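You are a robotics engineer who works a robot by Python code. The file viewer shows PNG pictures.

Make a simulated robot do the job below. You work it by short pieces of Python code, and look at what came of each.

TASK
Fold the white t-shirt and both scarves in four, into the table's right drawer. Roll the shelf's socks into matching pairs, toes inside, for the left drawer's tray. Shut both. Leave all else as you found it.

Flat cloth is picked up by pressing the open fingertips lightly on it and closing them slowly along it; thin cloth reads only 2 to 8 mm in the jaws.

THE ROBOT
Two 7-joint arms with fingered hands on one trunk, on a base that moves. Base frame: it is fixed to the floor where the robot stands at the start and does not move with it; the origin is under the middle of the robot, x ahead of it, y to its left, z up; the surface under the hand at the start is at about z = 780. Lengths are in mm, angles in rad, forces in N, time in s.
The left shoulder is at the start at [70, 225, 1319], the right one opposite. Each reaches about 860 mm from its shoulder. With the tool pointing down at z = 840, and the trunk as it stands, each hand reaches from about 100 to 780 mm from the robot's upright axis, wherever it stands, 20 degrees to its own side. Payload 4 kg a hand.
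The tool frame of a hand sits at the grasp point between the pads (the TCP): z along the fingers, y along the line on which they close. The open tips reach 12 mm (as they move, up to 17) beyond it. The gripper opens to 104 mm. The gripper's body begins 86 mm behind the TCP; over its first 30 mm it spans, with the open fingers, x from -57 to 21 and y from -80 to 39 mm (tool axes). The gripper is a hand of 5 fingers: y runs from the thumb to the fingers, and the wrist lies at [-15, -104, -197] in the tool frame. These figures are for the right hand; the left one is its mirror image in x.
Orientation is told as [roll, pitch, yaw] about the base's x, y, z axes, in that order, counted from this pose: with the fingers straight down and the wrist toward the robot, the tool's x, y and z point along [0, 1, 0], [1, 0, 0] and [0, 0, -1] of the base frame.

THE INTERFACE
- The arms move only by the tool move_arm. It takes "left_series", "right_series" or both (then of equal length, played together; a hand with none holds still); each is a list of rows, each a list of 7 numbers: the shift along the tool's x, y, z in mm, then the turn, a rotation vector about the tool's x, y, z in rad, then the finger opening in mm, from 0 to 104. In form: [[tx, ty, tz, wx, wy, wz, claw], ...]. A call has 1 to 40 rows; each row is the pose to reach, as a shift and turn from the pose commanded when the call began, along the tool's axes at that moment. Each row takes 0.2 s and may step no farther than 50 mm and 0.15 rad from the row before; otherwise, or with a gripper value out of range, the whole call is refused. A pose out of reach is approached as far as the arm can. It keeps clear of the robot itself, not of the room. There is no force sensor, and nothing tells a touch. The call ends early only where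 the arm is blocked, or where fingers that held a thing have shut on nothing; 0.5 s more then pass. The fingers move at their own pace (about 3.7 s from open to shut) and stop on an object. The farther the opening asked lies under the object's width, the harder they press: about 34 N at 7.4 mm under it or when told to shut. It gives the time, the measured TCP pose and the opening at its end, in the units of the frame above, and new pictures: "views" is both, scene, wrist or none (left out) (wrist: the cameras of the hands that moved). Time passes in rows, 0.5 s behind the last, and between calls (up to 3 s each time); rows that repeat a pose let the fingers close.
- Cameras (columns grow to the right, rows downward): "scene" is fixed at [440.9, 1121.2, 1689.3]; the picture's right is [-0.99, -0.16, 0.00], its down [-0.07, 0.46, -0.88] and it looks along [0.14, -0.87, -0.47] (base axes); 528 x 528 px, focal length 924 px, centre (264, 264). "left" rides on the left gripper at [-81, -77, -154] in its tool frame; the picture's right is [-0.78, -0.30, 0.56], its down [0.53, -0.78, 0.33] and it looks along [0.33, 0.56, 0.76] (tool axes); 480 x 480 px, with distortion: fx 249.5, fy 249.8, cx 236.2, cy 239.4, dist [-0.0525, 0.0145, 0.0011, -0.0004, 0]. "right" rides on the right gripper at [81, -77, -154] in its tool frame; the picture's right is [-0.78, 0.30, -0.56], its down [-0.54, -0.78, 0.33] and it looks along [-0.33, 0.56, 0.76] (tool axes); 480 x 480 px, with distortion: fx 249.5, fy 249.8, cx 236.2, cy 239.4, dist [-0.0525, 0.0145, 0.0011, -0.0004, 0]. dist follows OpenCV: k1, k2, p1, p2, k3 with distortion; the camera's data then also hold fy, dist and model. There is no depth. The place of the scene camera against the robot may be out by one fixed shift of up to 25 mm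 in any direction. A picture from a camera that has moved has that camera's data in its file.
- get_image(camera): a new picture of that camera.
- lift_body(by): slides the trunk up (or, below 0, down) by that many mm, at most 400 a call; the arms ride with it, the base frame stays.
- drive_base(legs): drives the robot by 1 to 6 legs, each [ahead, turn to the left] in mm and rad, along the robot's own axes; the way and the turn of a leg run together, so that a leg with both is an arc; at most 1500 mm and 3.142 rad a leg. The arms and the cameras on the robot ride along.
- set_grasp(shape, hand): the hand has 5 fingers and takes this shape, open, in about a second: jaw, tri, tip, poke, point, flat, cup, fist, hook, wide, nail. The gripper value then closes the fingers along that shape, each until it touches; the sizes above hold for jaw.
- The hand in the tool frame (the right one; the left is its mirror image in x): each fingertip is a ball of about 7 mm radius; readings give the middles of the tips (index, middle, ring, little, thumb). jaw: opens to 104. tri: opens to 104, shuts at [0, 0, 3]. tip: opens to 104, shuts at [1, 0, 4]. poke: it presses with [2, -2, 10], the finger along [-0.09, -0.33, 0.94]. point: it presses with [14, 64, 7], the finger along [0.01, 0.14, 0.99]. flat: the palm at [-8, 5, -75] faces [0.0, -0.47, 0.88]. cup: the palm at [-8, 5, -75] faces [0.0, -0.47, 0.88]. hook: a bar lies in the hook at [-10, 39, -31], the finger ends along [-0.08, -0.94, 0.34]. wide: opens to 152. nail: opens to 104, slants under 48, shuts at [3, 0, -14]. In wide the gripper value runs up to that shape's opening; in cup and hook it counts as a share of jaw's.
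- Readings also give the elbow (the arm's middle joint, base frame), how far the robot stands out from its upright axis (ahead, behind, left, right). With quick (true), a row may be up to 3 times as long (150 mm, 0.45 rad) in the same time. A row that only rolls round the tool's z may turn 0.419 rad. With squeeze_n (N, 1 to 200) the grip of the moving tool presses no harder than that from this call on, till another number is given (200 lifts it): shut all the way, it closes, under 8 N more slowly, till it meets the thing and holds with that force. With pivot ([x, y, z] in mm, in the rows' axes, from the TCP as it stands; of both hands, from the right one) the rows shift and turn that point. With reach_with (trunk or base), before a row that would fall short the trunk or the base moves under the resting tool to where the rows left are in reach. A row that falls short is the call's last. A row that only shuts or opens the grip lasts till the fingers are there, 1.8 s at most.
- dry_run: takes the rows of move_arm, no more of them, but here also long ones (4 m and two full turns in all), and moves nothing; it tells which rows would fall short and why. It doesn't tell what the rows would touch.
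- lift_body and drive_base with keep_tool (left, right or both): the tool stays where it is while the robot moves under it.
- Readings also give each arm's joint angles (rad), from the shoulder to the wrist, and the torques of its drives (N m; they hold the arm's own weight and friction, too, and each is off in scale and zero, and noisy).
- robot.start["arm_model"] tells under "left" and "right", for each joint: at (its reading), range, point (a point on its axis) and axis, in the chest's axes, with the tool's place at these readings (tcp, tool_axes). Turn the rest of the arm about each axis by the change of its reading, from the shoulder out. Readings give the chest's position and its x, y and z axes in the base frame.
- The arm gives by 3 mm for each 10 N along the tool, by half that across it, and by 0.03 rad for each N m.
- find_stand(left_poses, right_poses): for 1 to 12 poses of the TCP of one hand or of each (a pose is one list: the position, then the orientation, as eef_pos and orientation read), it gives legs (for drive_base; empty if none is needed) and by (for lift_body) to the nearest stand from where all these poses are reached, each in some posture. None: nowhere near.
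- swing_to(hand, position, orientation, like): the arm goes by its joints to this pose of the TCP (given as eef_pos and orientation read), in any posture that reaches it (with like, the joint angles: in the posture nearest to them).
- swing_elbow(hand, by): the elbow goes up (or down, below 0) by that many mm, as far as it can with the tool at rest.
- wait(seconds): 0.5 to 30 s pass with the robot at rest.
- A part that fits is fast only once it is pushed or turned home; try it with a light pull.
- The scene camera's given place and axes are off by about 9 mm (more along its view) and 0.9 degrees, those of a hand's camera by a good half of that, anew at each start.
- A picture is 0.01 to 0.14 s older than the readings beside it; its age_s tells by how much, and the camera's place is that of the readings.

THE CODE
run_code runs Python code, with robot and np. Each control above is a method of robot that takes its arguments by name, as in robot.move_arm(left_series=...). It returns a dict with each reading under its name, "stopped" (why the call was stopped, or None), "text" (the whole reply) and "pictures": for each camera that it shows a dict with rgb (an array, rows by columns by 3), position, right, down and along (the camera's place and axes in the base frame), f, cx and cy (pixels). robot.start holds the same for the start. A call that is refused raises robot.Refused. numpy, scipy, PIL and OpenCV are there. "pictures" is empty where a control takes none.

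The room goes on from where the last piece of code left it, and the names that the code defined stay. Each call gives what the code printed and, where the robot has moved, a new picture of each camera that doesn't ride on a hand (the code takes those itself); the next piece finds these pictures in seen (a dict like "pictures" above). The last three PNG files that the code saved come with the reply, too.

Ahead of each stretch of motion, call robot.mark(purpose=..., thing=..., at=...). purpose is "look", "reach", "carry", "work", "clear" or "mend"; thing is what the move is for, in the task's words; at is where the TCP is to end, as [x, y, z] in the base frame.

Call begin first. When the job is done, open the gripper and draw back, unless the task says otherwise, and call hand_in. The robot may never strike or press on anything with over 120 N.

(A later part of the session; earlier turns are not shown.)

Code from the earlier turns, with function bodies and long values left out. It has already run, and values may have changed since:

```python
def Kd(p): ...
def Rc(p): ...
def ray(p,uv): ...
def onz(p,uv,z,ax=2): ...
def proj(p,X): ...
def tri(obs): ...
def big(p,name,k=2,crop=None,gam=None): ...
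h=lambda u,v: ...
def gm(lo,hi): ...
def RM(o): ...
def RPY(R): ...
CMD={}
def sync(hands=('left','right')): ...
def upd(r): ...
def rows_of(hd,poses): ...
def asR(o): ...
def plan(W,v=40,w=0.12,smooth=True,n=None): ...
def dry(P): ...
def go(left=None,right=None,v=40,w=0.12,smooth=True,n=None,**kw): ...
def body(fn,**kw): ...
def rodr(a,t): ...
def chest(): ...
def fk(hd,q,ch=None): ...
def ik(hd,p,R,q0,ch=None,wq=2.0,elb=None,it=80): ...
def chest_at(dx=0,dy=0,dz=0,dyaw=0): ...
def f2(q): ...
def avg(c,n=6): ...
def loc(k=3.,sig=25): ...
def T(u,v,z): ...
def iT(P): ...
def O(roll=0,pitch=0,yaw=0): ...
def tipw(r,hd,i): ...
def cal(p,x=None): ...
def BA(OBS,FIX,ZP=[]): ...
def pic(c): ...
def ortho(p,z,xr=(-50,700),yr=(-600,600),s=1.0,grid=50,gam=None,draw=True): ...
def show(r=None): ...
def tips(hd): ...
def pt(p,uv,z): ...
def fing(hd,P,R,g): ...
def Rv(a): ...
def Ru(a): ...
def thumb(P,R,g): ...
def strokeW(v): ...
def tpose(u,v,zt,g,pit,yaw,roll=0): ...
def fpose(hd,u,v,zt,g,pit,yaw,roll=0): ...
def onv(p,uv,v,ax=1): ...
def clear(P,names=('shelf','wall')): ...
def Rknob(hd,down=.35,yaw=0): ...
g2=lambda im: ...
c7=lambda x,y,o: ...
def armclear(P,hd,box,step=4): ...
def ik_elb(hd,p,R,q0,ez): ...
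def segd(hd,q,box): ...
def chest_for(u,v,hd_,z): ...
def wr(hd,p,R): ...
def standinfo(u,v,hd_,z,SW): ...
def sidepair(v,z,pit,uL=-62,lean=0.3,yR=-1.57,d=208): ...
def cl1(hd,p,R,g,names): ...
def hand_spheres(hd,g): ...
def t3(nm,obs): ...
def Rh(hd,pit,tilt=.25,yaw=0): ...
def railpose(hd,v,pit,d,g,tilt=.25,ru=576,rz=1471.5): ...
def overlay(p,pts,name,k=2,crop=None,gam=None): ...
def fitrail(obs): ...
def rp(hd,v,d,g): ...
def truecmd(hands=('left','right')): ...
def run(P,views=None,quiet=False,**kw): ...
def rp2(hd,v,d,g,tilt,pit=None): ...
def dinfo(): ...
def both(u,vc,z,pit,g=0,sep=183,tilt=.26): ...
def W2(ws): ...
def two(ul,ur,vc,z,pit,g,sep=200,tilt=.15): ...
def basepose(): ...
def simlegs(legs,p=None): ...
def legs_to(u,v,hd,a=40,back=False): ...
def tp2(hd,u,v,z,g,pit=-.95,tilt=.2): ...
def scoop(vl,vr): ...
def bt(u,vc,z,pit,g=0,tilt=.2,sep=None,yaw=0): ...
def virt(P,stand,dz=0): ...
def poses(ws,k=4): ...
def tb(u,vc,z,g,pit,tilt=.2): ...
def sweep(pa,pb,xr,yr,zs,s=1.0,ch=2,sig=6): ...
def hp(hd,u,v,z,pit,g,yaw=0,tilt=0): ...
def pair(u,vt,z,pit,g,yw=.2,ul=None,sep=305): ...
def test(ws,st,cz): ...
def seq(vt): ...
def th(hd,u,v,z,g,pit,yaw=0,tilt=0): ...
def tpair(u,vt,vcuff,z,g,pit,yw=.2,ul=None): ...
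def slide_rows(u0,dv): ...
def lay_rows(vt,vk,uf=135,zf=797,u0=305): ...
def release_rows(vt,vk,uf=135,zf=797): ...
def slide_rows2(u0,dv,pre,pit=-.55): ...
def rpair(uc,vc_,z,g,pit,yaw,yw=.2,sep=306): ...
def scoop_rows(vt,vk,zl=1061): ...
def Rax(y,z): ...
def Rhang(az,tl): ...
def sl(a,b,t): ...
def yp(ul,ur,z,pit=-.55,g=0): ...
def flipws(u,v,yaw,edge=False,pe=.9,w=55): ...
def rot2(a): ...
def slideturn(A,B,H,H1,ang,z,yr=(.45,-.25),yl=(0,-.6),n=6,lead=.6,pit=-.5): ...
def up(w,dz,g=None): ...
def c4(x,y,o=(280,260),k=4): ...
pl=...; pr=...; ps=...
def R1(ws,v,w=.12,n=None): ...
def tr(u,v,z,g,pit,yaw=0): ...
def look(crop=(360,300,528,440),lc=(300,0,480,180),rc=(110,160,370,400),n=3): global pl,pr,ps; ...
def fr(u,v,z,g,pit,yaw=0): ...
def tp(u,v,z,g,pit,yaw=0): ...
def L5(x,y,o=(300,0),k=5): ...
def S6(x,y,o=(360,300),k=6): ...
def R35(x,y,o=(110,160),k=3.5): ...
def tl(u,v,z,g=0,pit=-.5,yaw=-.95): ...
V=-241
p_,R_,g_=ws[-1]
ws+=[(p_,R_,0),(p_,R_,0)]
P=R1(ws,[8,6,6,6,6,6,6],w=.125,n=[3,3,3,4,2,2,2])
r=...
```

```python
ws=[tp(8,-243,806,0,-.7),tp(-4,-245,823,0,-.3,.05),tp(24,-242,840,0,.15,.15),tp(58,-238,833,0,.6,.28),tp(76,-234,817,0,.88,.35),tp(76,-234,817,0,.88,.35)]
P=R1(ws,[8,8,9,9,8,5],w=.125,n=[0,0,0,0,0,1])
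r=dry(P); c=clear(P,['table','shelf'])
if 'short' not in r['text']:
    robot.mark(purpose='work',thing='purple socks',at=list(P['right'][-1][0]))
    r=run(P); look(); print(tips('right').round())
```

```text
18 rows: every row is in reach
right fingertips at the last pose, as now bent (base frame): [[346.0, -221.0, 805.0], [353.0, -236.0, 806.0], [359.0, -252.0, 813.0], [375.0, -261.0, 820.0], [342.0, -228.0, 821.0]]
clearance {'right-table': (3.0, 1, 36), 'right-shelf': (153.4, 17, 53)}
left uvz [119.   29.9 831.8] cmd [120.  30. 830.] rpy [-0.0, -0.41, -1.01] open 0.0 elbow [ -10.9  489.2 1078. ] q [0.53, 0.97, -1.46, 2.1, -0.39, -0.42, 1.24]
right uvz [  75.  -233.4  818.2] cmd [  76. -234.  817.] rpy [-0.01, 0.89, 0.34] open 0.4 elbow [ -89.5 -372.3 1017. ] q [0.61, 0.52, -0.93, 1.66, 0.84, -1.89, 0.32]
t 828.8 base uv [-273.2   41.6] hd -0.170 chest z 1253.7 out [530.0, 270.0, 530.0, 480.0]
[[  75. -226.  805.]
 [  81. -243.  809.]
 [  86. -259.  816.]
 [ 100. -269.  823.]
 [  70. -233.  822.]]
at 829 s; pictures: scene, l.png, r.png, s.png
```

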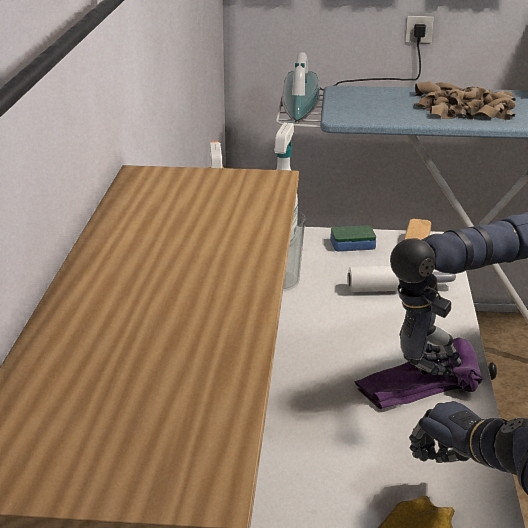

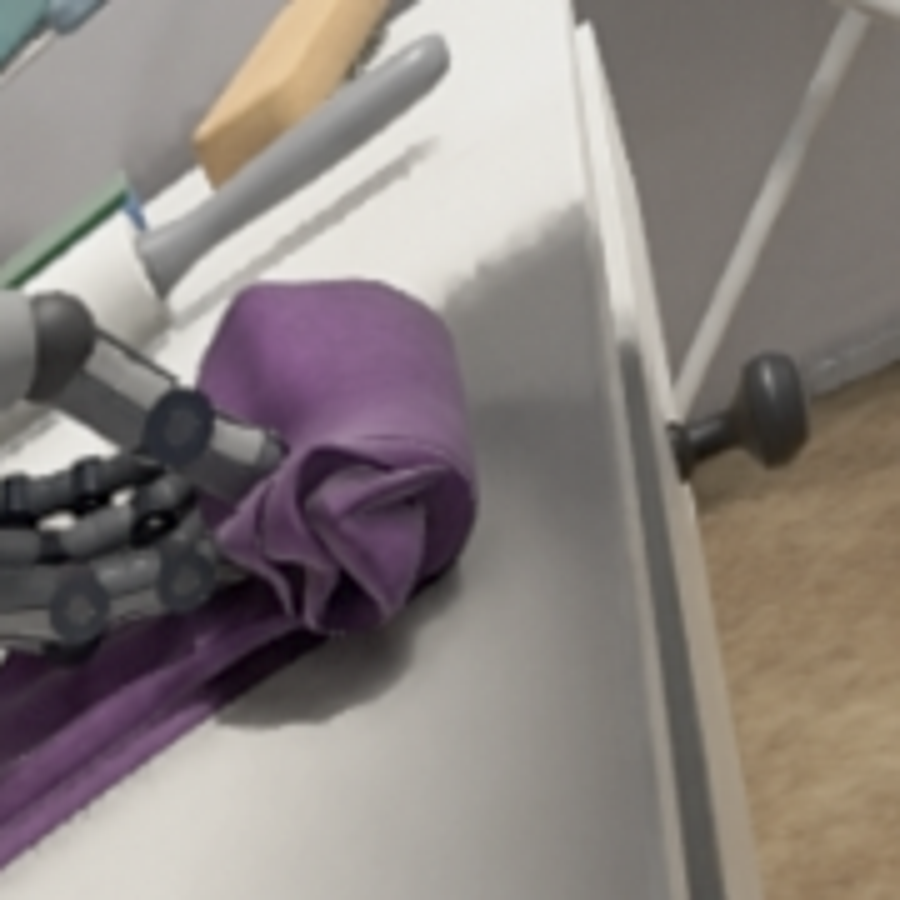

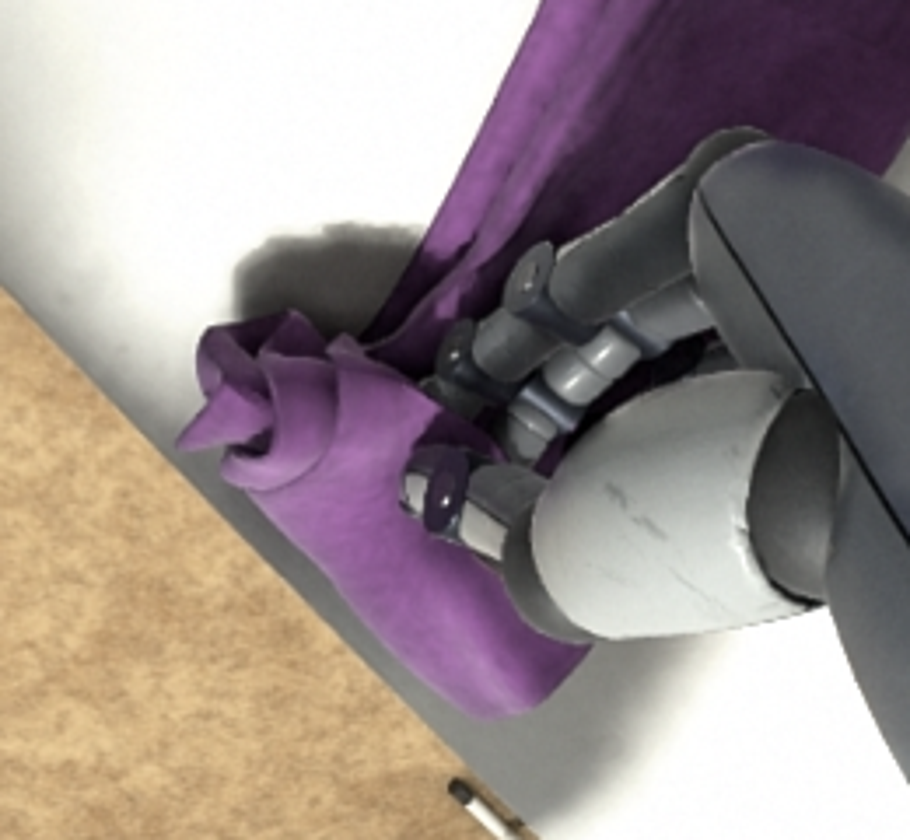

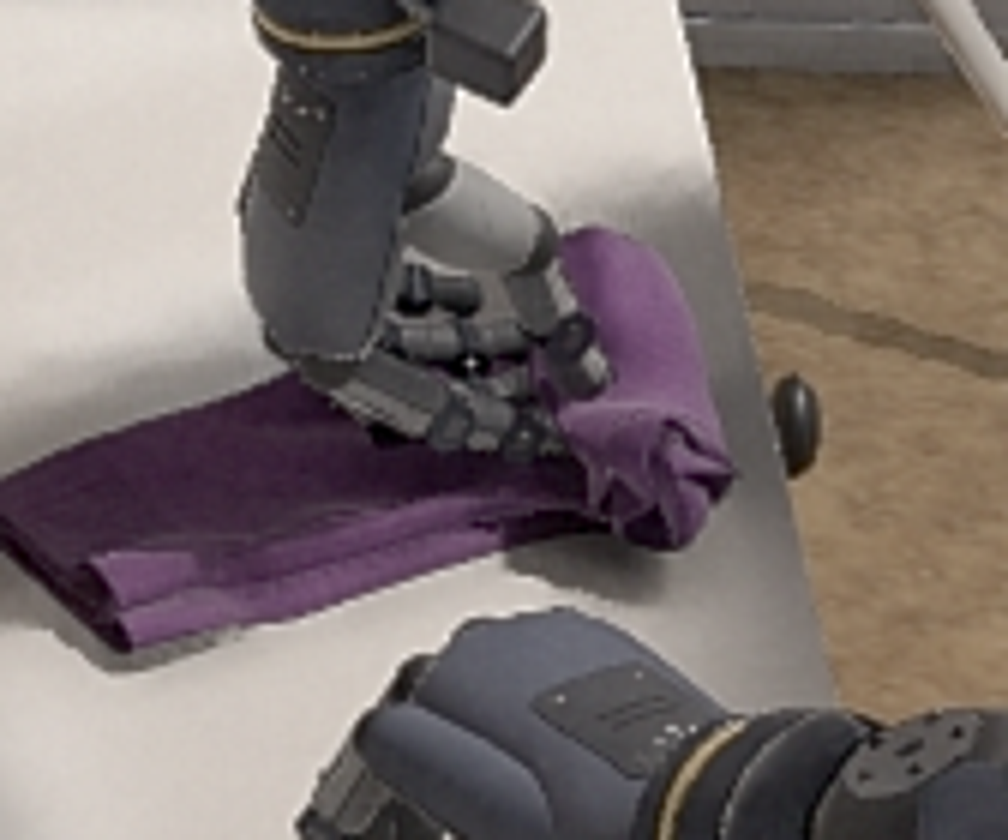

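```python
def loc(u0,v0,a):
    d=np.array([np.cos(a),np.sin(a)]); e=np.array([-d[1],d[0]])
    return lambda s,t=0:tuple(np.array([u0,v0])+d*s+e*t)
L=loc(70,-235,.35)
ws=[tr(*L(2),821,14,.6,.35),tr(*L(11),813,26,.25,.35),tr(*L(17),803,32,-.15,.37),tr(*L(15),838,40,-.4,.42),tr(*L(-35),856,50,-.65,.48),tr(*L(-75),825,56,-.85,.5)]
P=R1(ws,[6,6,6,12,16,16],w=.125,n=[3,3,3,0,0,0])
r=dry(P); c=clear(P,['table','shelf'])
if 'short' not in r['text']:
    robot.mark(purpose='work',thing='purple socks',at=list(P['right'][-1][0]))
    r=run(P); look(); print(tips('right').round())
```

```text
20 rows: every row is in reach
right fingertips at the last pose, as now bent (base frame): [[294.0, -238.0, 860.0], [302.0, -254.0, 859.0], [305.0, -271.0, 856.0], [306.0, -288.0, 866.0], [285.0, -248.0, 850.0]]
clearance {'right-table': (14.1, 6, 0), 'right-shelf': (166.8, 1, 53)}
left uvz [119.2  30.  831.7] cmd [120.  30. 830.] rpy [-0.0, -0.41, -1.01] open 0.0 elbow [ -10.8  490.2 1078. ] q [0.53, 0.97, -1.46, 2.1, -0.39, -0.42, 1.24]
right uvz [  17.6 -251.3  855.1] cmd [  18.1 -250.6  854.1] rpy [0.0, -0.85, 0.5] open 55.1 elbow [-411.1 -420.  1085. ] q [-0.76, 0.89, -0.15, 2.0, 0.15, 0.47, 0.33]
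t 833.7 base uv [-273.2   41.6] hd -0.170 chest z 1253.7 out [430.0, 270.0, 530.0, 580.0]
[[  38. -234.  879.]
 [  45. -249.  879.]
 [  51. -264.  882.]
 [  53. -282.  891.]
 [  -2. -262.  826.]]
at 834 s; pictures: scene, l.png, r.png, s.png
```

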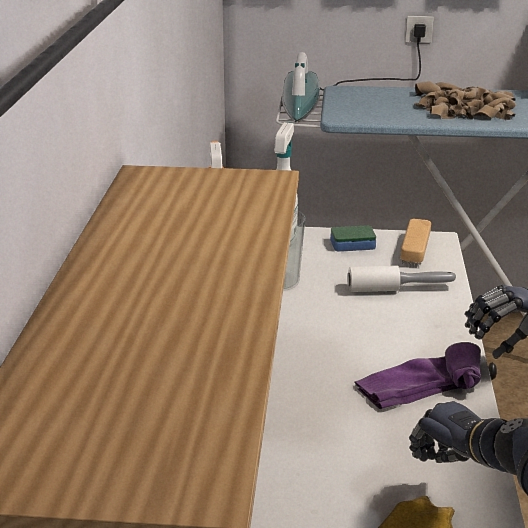

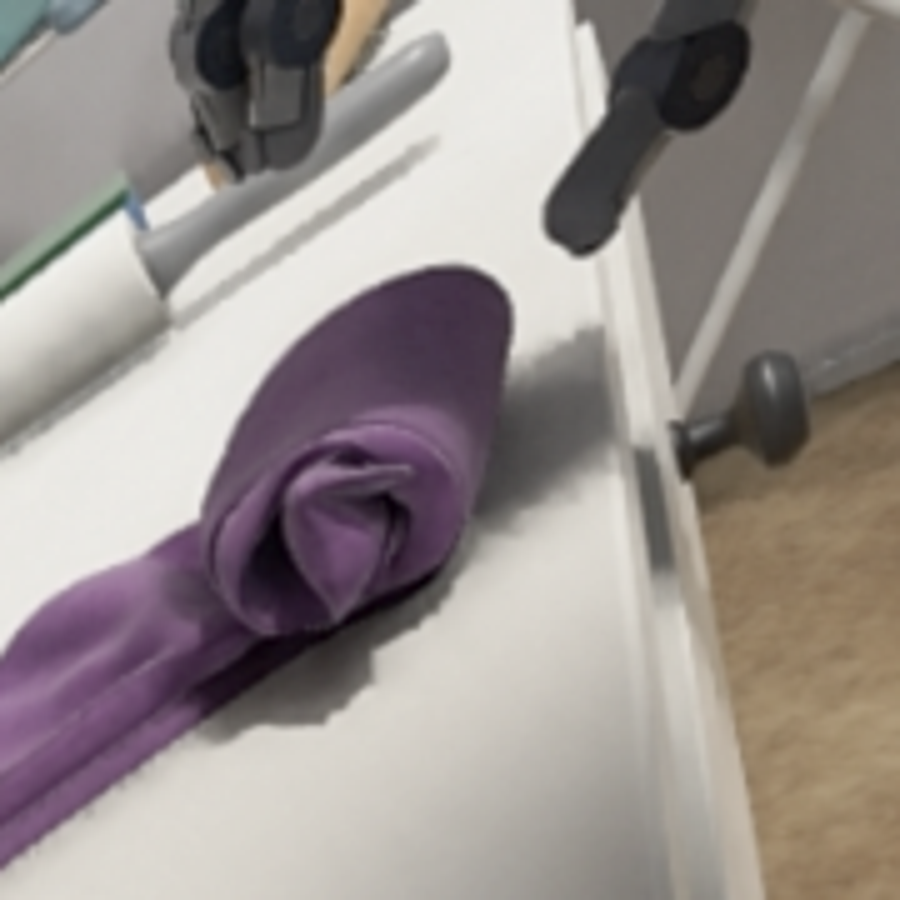

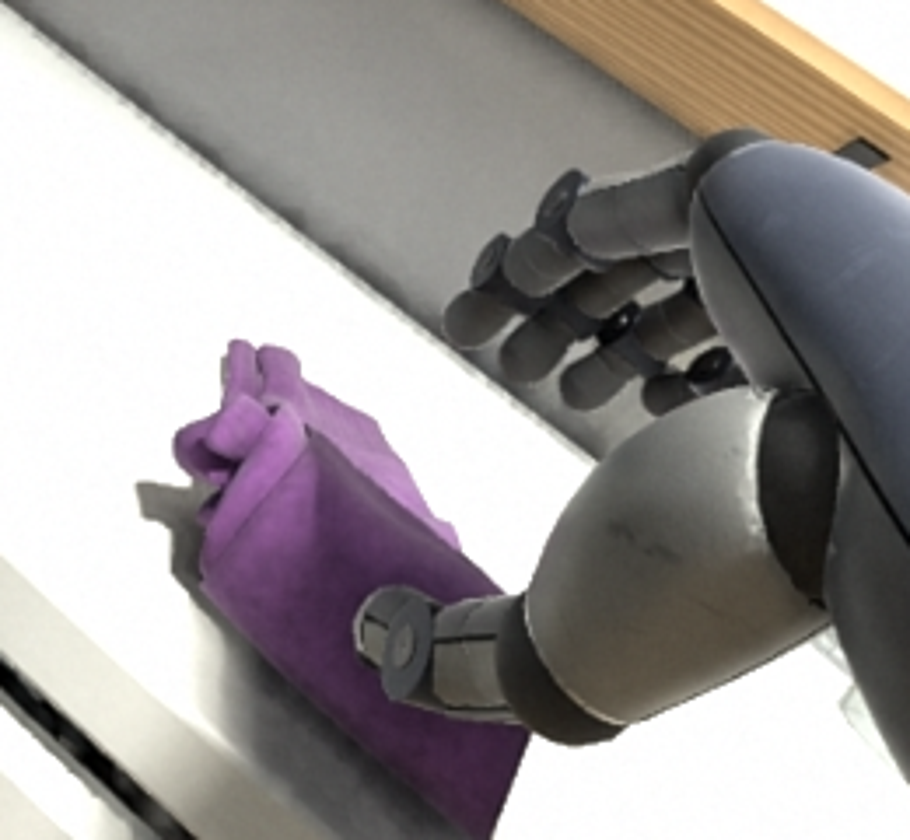

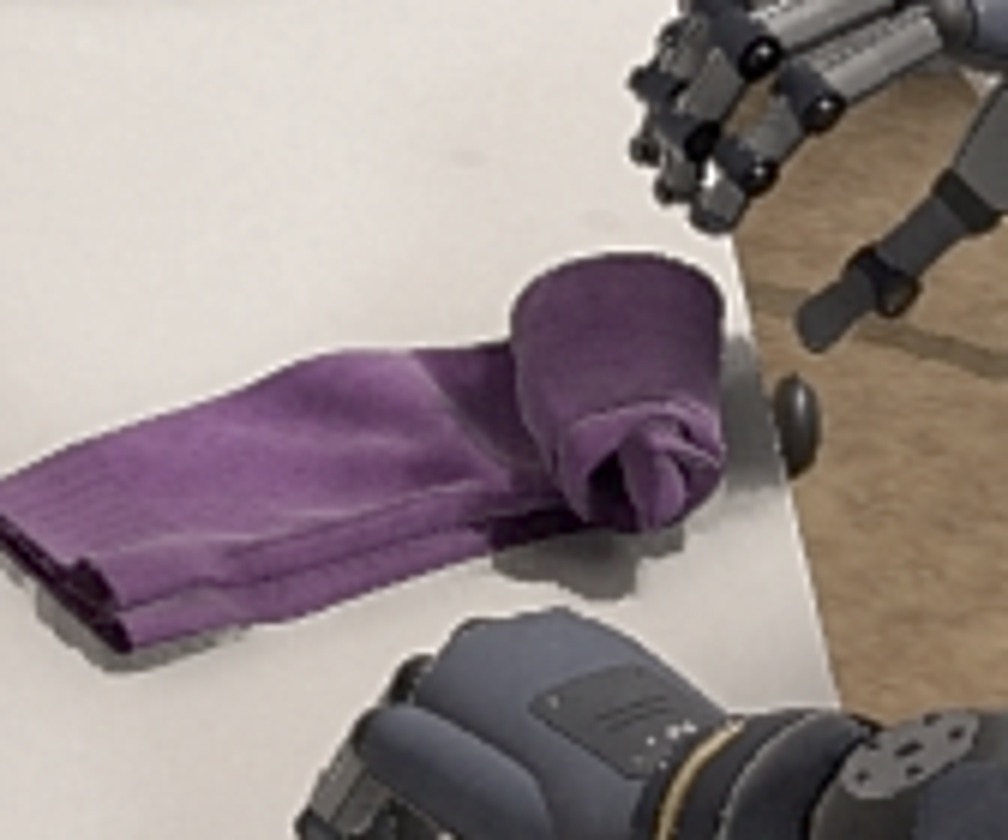

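```python
t3('left end top',[(pl,L5(340,425)),(pr,R35(300,425))])
t3('toe tip',[(pl,L5(410,468)),(pr,R35(212,440))])
t3('left end bottom rear',[(pl,L5(440,565)),(pr,R35(205,580))])
for nm,q in[('rear',(722,310)),('top',(620,252)),('front',(512,320))]: print(nm,[onv(ps,h(*S6(*q)),v_).round() for v_ in(-280,-290,-300)])
for nm,q in[('rear',(513,320)),('top',(430,268))]: print(nm,[onv(pl,h(*L5(*q)),v_).round() for v_ in(-280,-290,-300)])
print([pt(pr,h(*R35(*q)),z).round() for q in[(205,590),(340,710),(480,835)] for z in(785,795)])
ortho(ps,787,xr=(-40,300),yr=(-350,-80),s=2.5,gam=lambda a:(255*(a/255.)**.75).astype(np.uint8)).save('a.png')
```

```text
left end top [  43.7 -215.4  828.6] [3.6, 3.6]
toe tip [  32.5 -202.3  816.7] [2.2, 2.2]
left end bottom rear [  37.7 -220.6  785.1] [2.2, 2.2]
rear [array([  24., -280.,  816.]), array([  22., -290.,  809.]), array([  20., -300.,  803.])]
top [array([  55., -280.,  834.]), array([  54., -290.,  828.]), array([  52., -300.,  822.])]
front [array([  84., -280.,  809.]), array([  83., -290.,  802.]), array([  82., -300.,  796.])]
rear [array([  16., -280.,  804.]), array([  17., -290.,  801.]), array([  18., -300.,  797.])]
top [array([  27., -280.,  825.]), array([  28., -290.,  822.]), array([  30., -300.,  819.])]
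[array([  38., -223.,  785.]), array([  21., -226.,  795.]), array([  37., -267.,  785.]), array([  20., -267.,  795.]), array([  36., -311.,  785.]), array([  18., -306.,  795.])]
at 834 s; pictures: a.png
```

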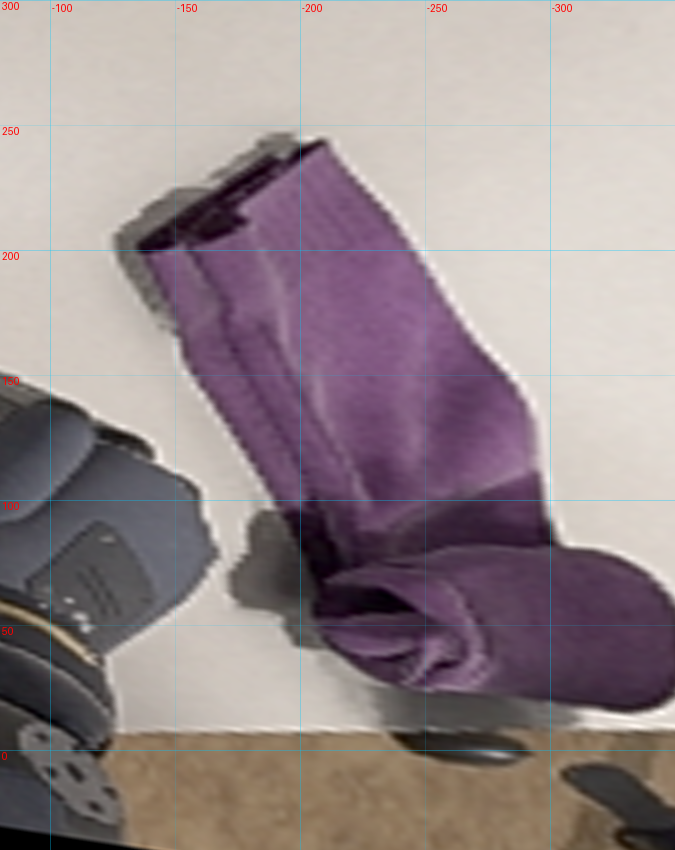

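```python
def grab_rows(L,a,top=828):
    # L(0) is the rearmost point of the roll
    g0=max(52,(top+9-788)/.75-15)
    ws=[tr(*L(-20),793,g0+4,-.85,a),tr(*L(-11),788,g0-4,-.85,a),tr(*L(-2),787,30,-.85,a),tr(*L(8),787,12,-.85,a),tr(*L(12),787,5,-.85,a)]
    p_,R_,g_=ws[-1]; return ws+[(p_,R_,0),(p_,R_,0)],[12,6,6,6,6,6,6],[0,2,4,4,2,2,2]
L=loc(20,-257,.12)
ws,vs,ns=grab_rows(L,.12)
P=R1(ws,vs,w=.125,n=ns)
r=dry(P); c=clear(P,['table','drawerR'])
if 'short' not in r['text'] and c['right-table'][0]>-3:
    robot.mark(purpose='work',thing='purple socks',at=list(P['right'][-1][0]))
    r=run(P); look(); print(tips('right').round())
```

```text
20 rows: every row is in reach
right fingertips at the last pose, as now bent (base frame): [[331.0, -241.0, 822.0], [334.0, -257.0, 822.0], [334.0, -275.0, 824.0], [330.0, -291.0, 835.0], [285.0, -256.0, 769.0]]
clearance {'right-table': (-2.4, 15, 36), 'right-drawerR': (27.6, 15, 36)}
left uvz [119.1  30.  831.8] cmd [120.  30. 830.] rpy [-0.0, -0.41, -1.01] open 0.0 elbow [ -10.9  489.2 1078. ] q [0.53, 0.97, -1.46, 2.1, -0.39, -0.42, 1.24]
right uvz [  36.8 -255.5  798.8] cmd [  36.2 -255.   796.9] rpy [-0.0, -0.84, 0.13] open 7.4 elbow [-441.5 -292.3 1012. ] q [-0.72, 0.42, -0.11, 1.88, 0.14, 0.38, 0.09]
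t 838.3 base uv [-273.2   41.6] hd -0.170 chest z 1253.7 out [430.0, 270.0, 530.0, 450.0]
[[  49. -243.  806.]
 [  51. -264.  807.]
 [  46. -282.  804.]
 [  39. -298.  813.]
 [  36. -250.  800.]]
at 839 s; pictures: scene, l.png, r.png, s.png
```

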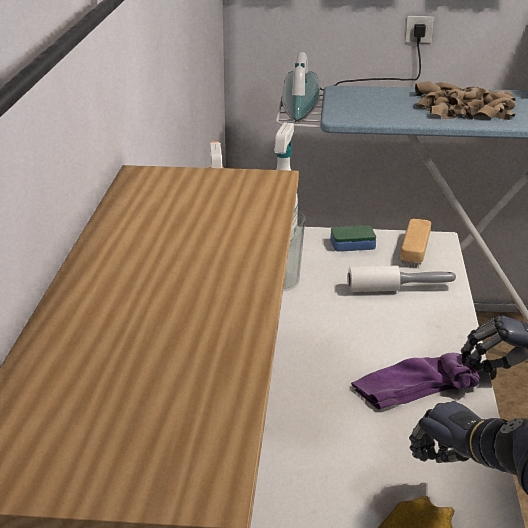

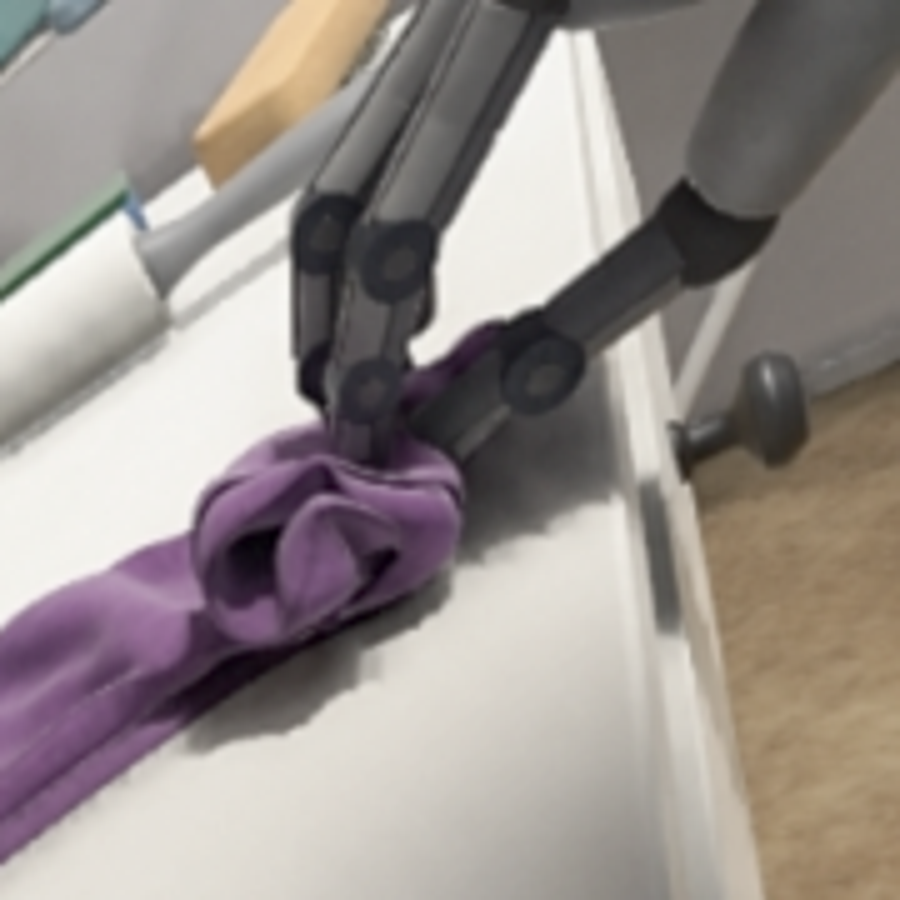

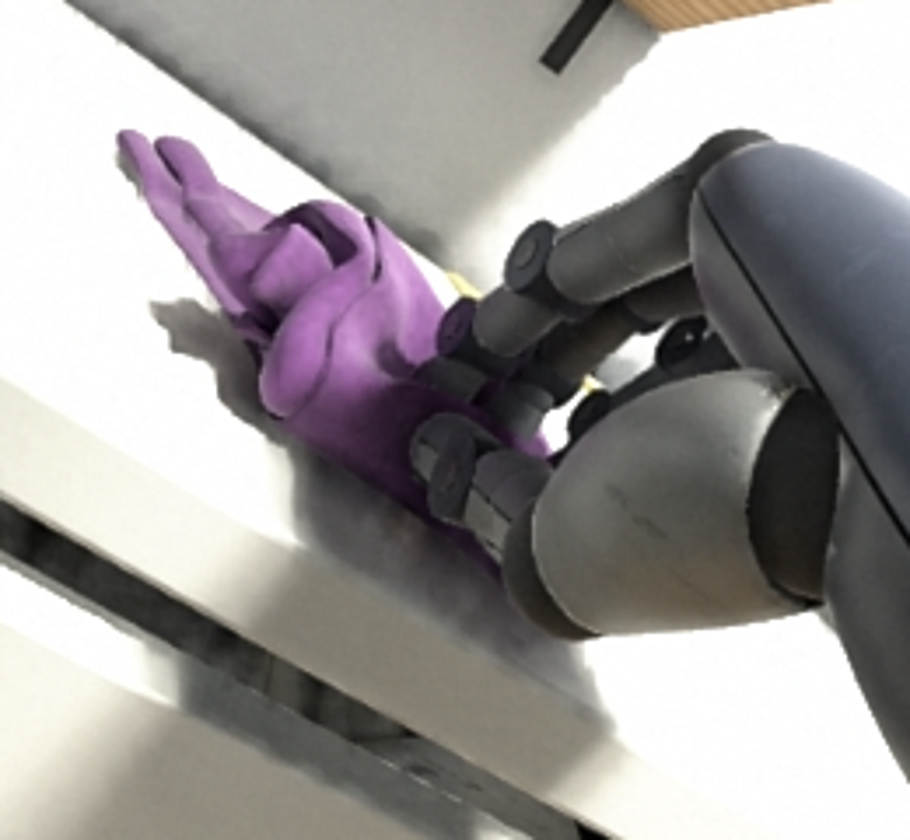

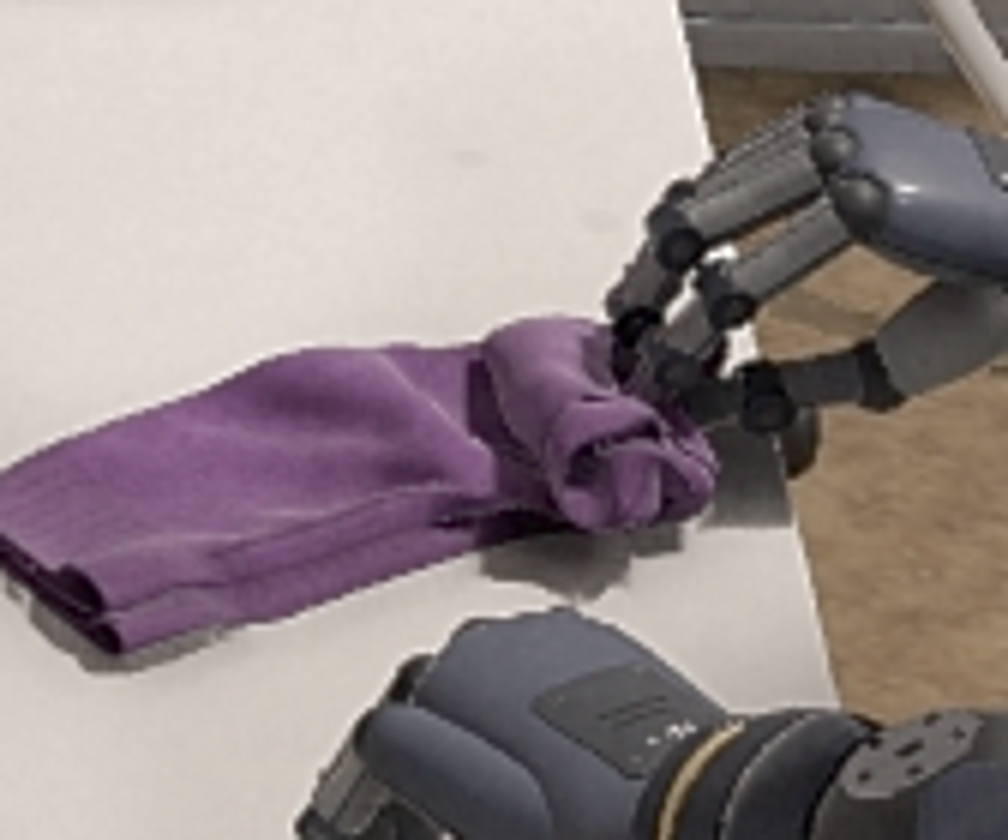

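```python
ws=[tp(18,-264,806,0,-.7,.15),tp(8,-269,826,0,-.3,.22),tp(36,-260,850,0,.15,.35),tp(78,-245,845,0,.6,.48),tp(103,-234,823,0,.85,.55),tp(107,-232,811,0,.88,.55)]
ws.append(ws[-1])
P=R1(ws,[8,8,10,10,9,6,5],w=.125,n=[0,0,0,0,0,0,1])
r=dry(P); c=clear(P,['table','shelf'])
if 'short' not in r['text']:
    robot.mark(purpose='work',thing='purple socks',at=list(P['right'][-1][0]))
    r=run(P); look(lc=(280,20,460,200)); print(tips('right').round())
```

```text
22 rows: every row is in reach
right fingertips at the last pose, as now bent (base frame): [[375.0, -214.0, 797.0], [386.0, -229.0, 799.0], [394.0, -243.0, 805.0], [412.0, -249.0, 813.0], [374.0, -220.0, 813.0]]
clearance {'right-table': (2.5, 1, 36), 'right-shelf': (130.1, 22, 53)}
left uvz [119.3  30.1 831.7] cmd [120.  30. 830.] rpy [-0.0, -0.41, -1.01] open 0.0 elbow [ -10.8  490.2 1078. ] q [0.53, 0.97, -1.46, 2.1, -0.39, -0.42, 1.24]
right uvz [ 106.8 -231.3  812.5] cmd [ 107. -232.  811.] rpy [-0.0, 0.88, 0.55] open 3.0 elbow [ -66.8 -349.9 1014.9] q [0.65, 0.44, -0.95, 1.54, 0.77, -1.88, 0.09]
t 843.2 base uv [-273.2   41.6] hd -0.170 chest z 1253.5 out [550.0, 270.0, 530.0, 450.0]
[[ 106. -222.  799.]
 [ 115. -238.  801.]
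 [ 123. -252.  808.]
 [ 140. -260.  815.]
 [ 103. -228.  812.]]
at 845 s; pictures: scene, l.png, r.png, s.png
```

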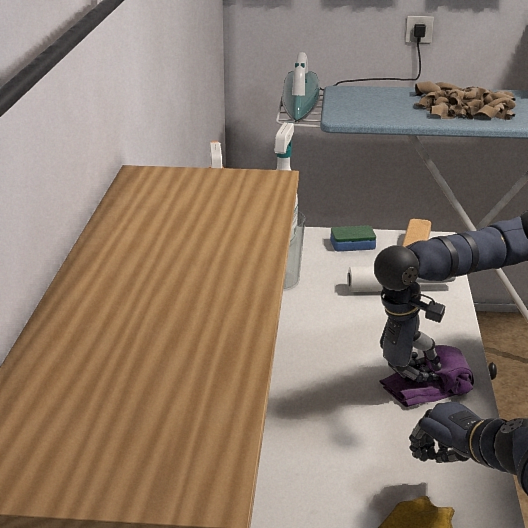

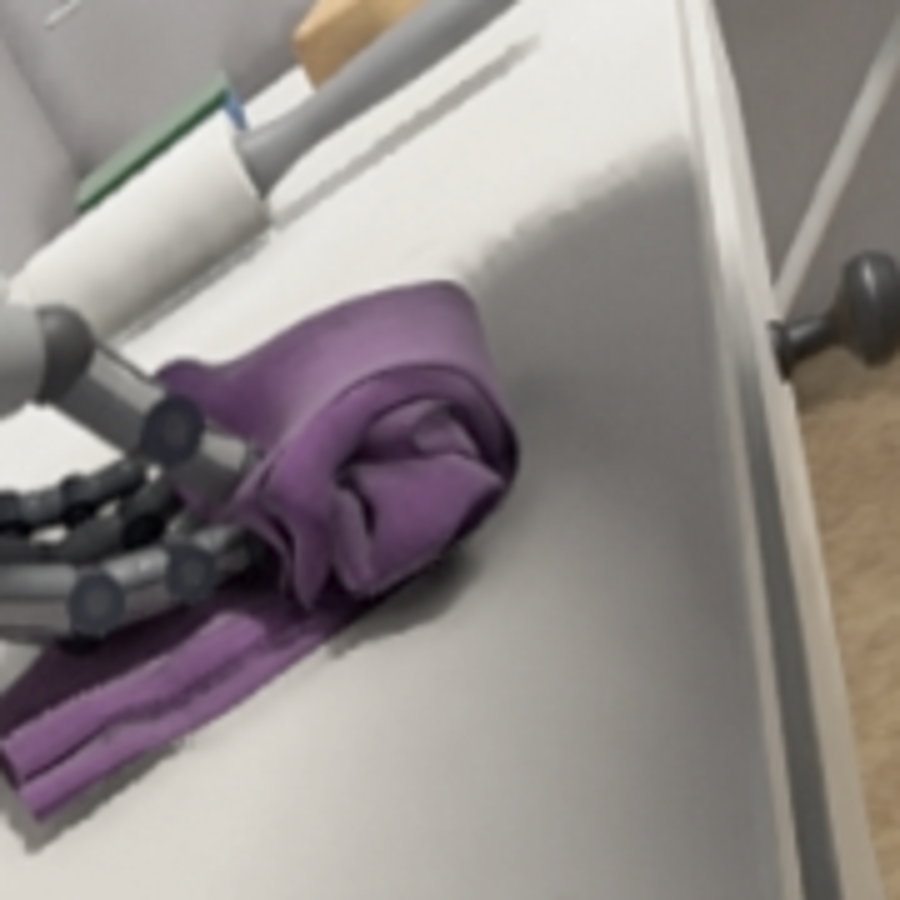

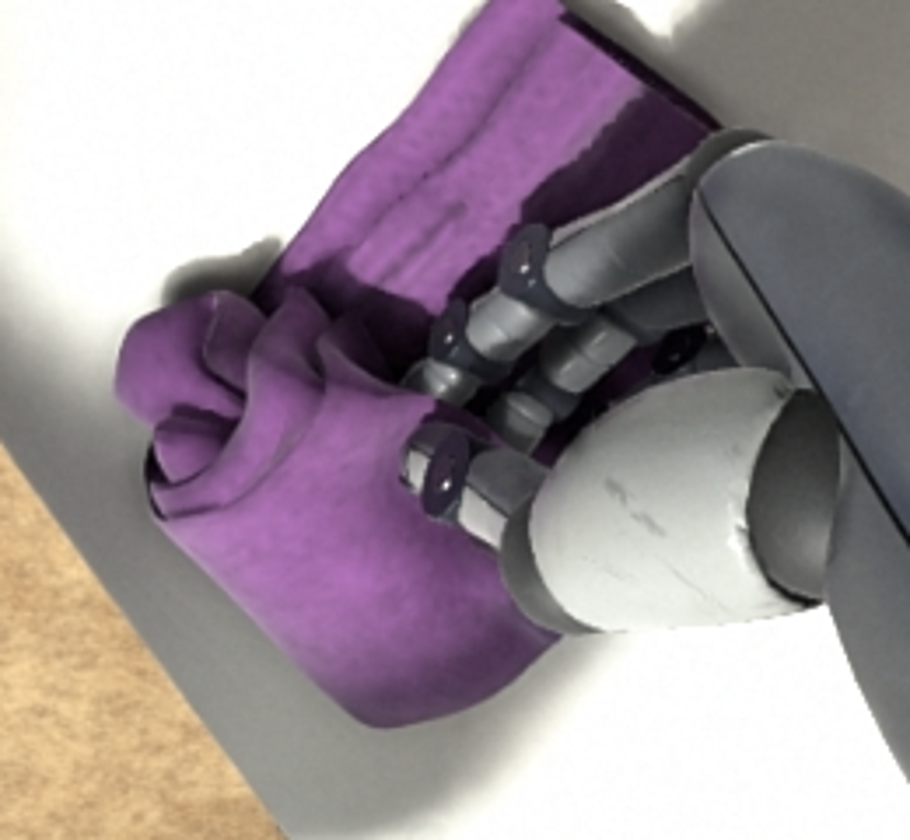

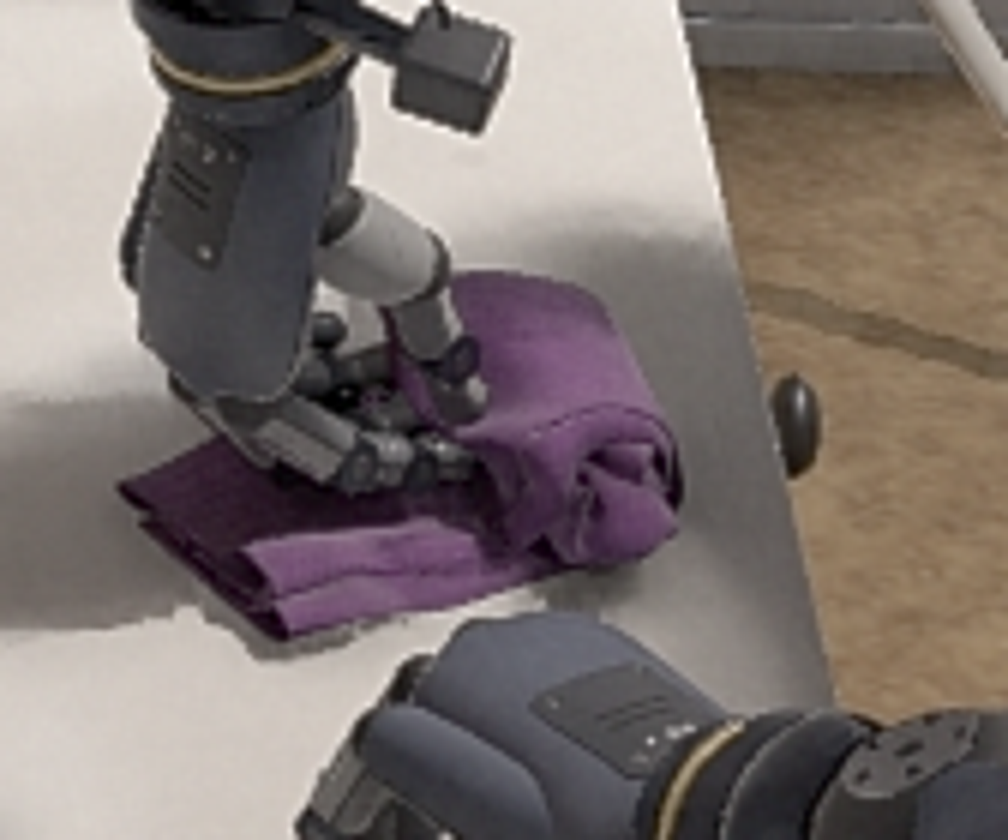

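```python
def letgo_rows(u,v,z,a,a2=None,back=-88,top=828):
    L=loc(u,v,a); a2=a if a2 is None else a2
    return [tr(*L(1),z+2,14,.6,a),tr(*L(7),z-4,26,.25,a),tr(*L(11),z-11,32,-.15,a),tr(*L(10),top+10,40,-.4,a),tr(*L(-40),top+26,50,-.65,a2),tr(*L(back),top-3,56,-.85,a2)],[6,6,6,12,16,16],[3,3,3,0,0,0]
ws,vs,ns=letgo_rows(103,-231,814,.55,back=-95)
P=R1(ws,vs,w=.125,n=ns)
r=dry(P); c=clear(P,['table','shelf'])
if 'short' not in r['text']:
    robot.mark(purpose='work',thing='purple socks',at=list(P['right'][-1][0]))
    r=run(P); look(lc=(280,20,460,200)); print(tips('right').round())
```

```text
21 rows: every row is in reach
right fingertips at the last pose, as now bent (base frame): [[316.0, -251.0, 862.0], [326.0, -269.0, 861.0], [330.0, -286.0, 859.0], [333.0, -302.0, 869.0], [309.0, -263.0, 853.0]]
clearance {'right-table': (10.4, 5, 0), 'right-shelf': (140.8, 1, 53)}
left uvz [119.2  30.2 831.7] cmd [120.  30. 830.] rpy [-0.0, -0.41, -1.01] open 0.0 elbow [ -10.8  490.2 1078. ] q [0.53, 0.97, -1.46, 2.1, -0.39, -0.42, 1.24]
right uvz [  40.5 -269.3  855.1] cmd [  40.  -269.6  854.1] rpy [0.0, -0.84, 0.56] open 54.7 elbow [-319.2 -491.2 1134. ] q [-0.38, 1.24, -0.67, 1.93, 0.76, 0.64, -0.07]
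t 850.9 base uv [-273.2   41.6] hd -0.170 chest z 1253.5 out [430.0, 270.0, 530.0, 630.0]
[[  59. -250.  879.]
 [  69. -265.  878.]
 [  75. -280.  882.]
 [  76. -296.  892.]
 [  23. -281.  827.]]
at 851 s; pictures: scene, l.png, r.png, s.png
```

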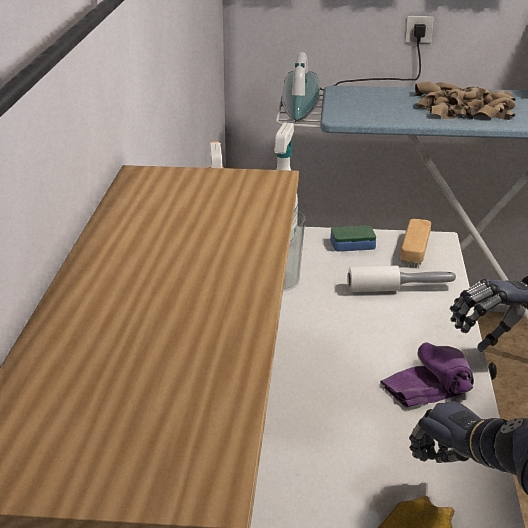

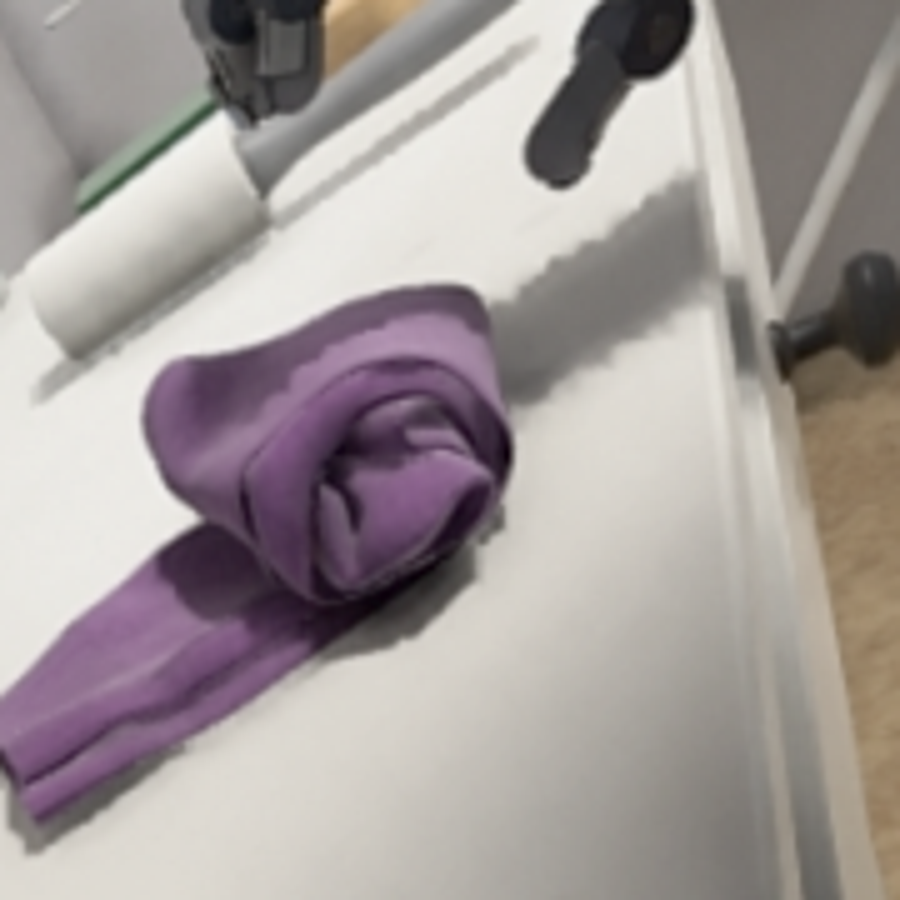

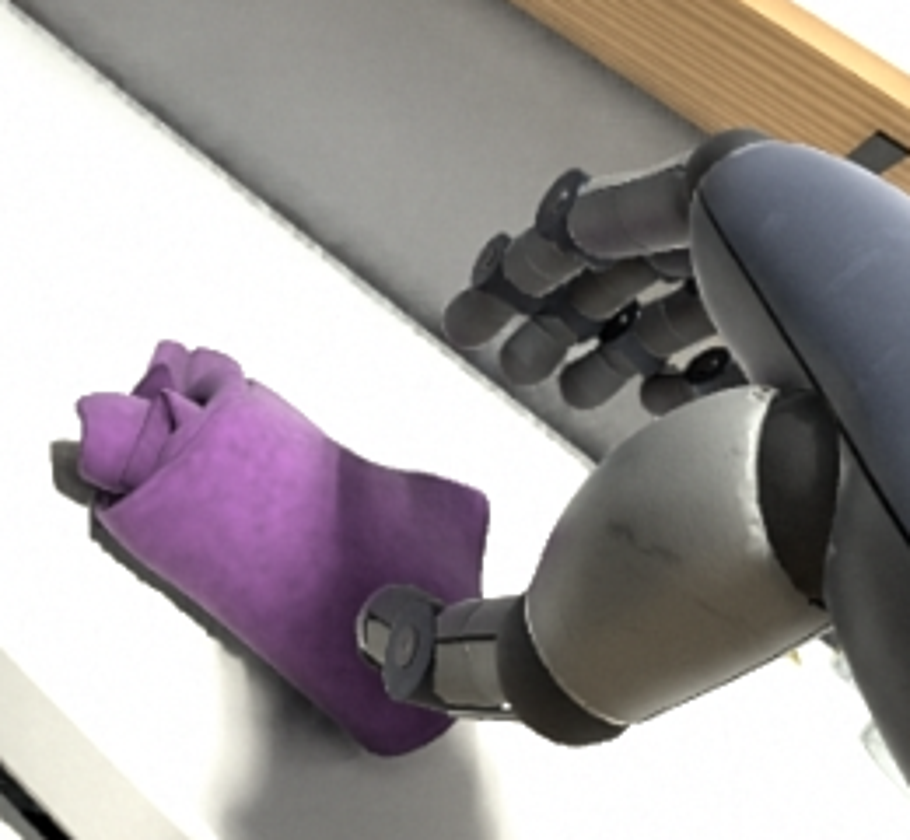

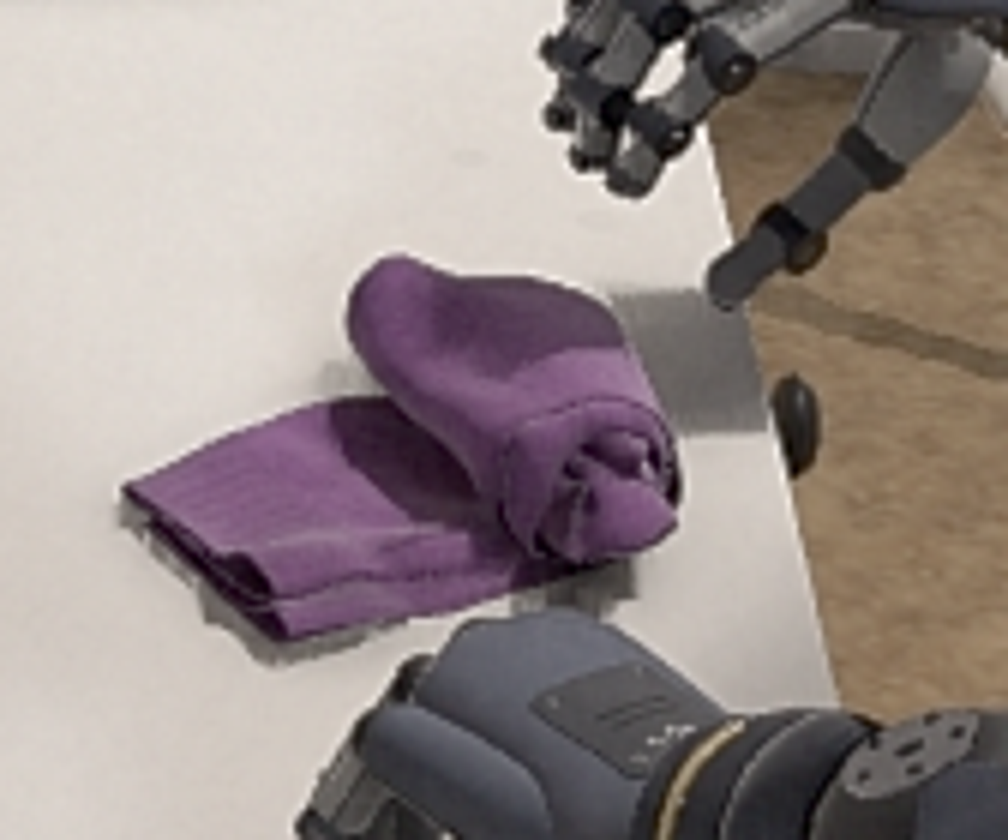

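```python
def L5b(x,y): return c4(x,y,(280,20),5)
t3('core tip',[(pl,L5b(490,478)),(pr,R35(80,402))])
t3('left rear outer',[(pl,L5b(511,455)),(pr,R35(97,510))])
t3('right rear',[(pl,L5b(480,300)),(pr,R35(385,752))])
t3('lobe',[(pl,L5b(165,370)),(pr,R35(485,492)),(ps,S6(385,258))])
print([pt(pr,h(*R35(*q)),z).round() for q in[(110,530),(230,635),(360,745)] for z in(790,800)])
ortho(ps,787,xr=(-40,260),yr=(-380,-100),s=2.5,gam=lambda a:(255*(a/255.)**.75).astype(np.uint8)).save('a.png')
```

```text
core tip [  41.9 -188.9  803.9] [4.0, 4.0]
left rear outer [  39.5 -211.7  792.4] [0.0, 0.0]
right rear [  48.6 -298.6  794.3] [2.1, 2.1]
lobe [ 122.5 -277.7  831.3] [2.2, 2.8, 1.8]
[array([  41., -217.,  790.]), array([  25., -223.,  800.]), array([  44., -254.,  790.]), array([  27., -257.,  800.]), array([  47., -293.,  790.]), array([  30., -292.,  800.])]
at 851 s; pictures: a.png
```

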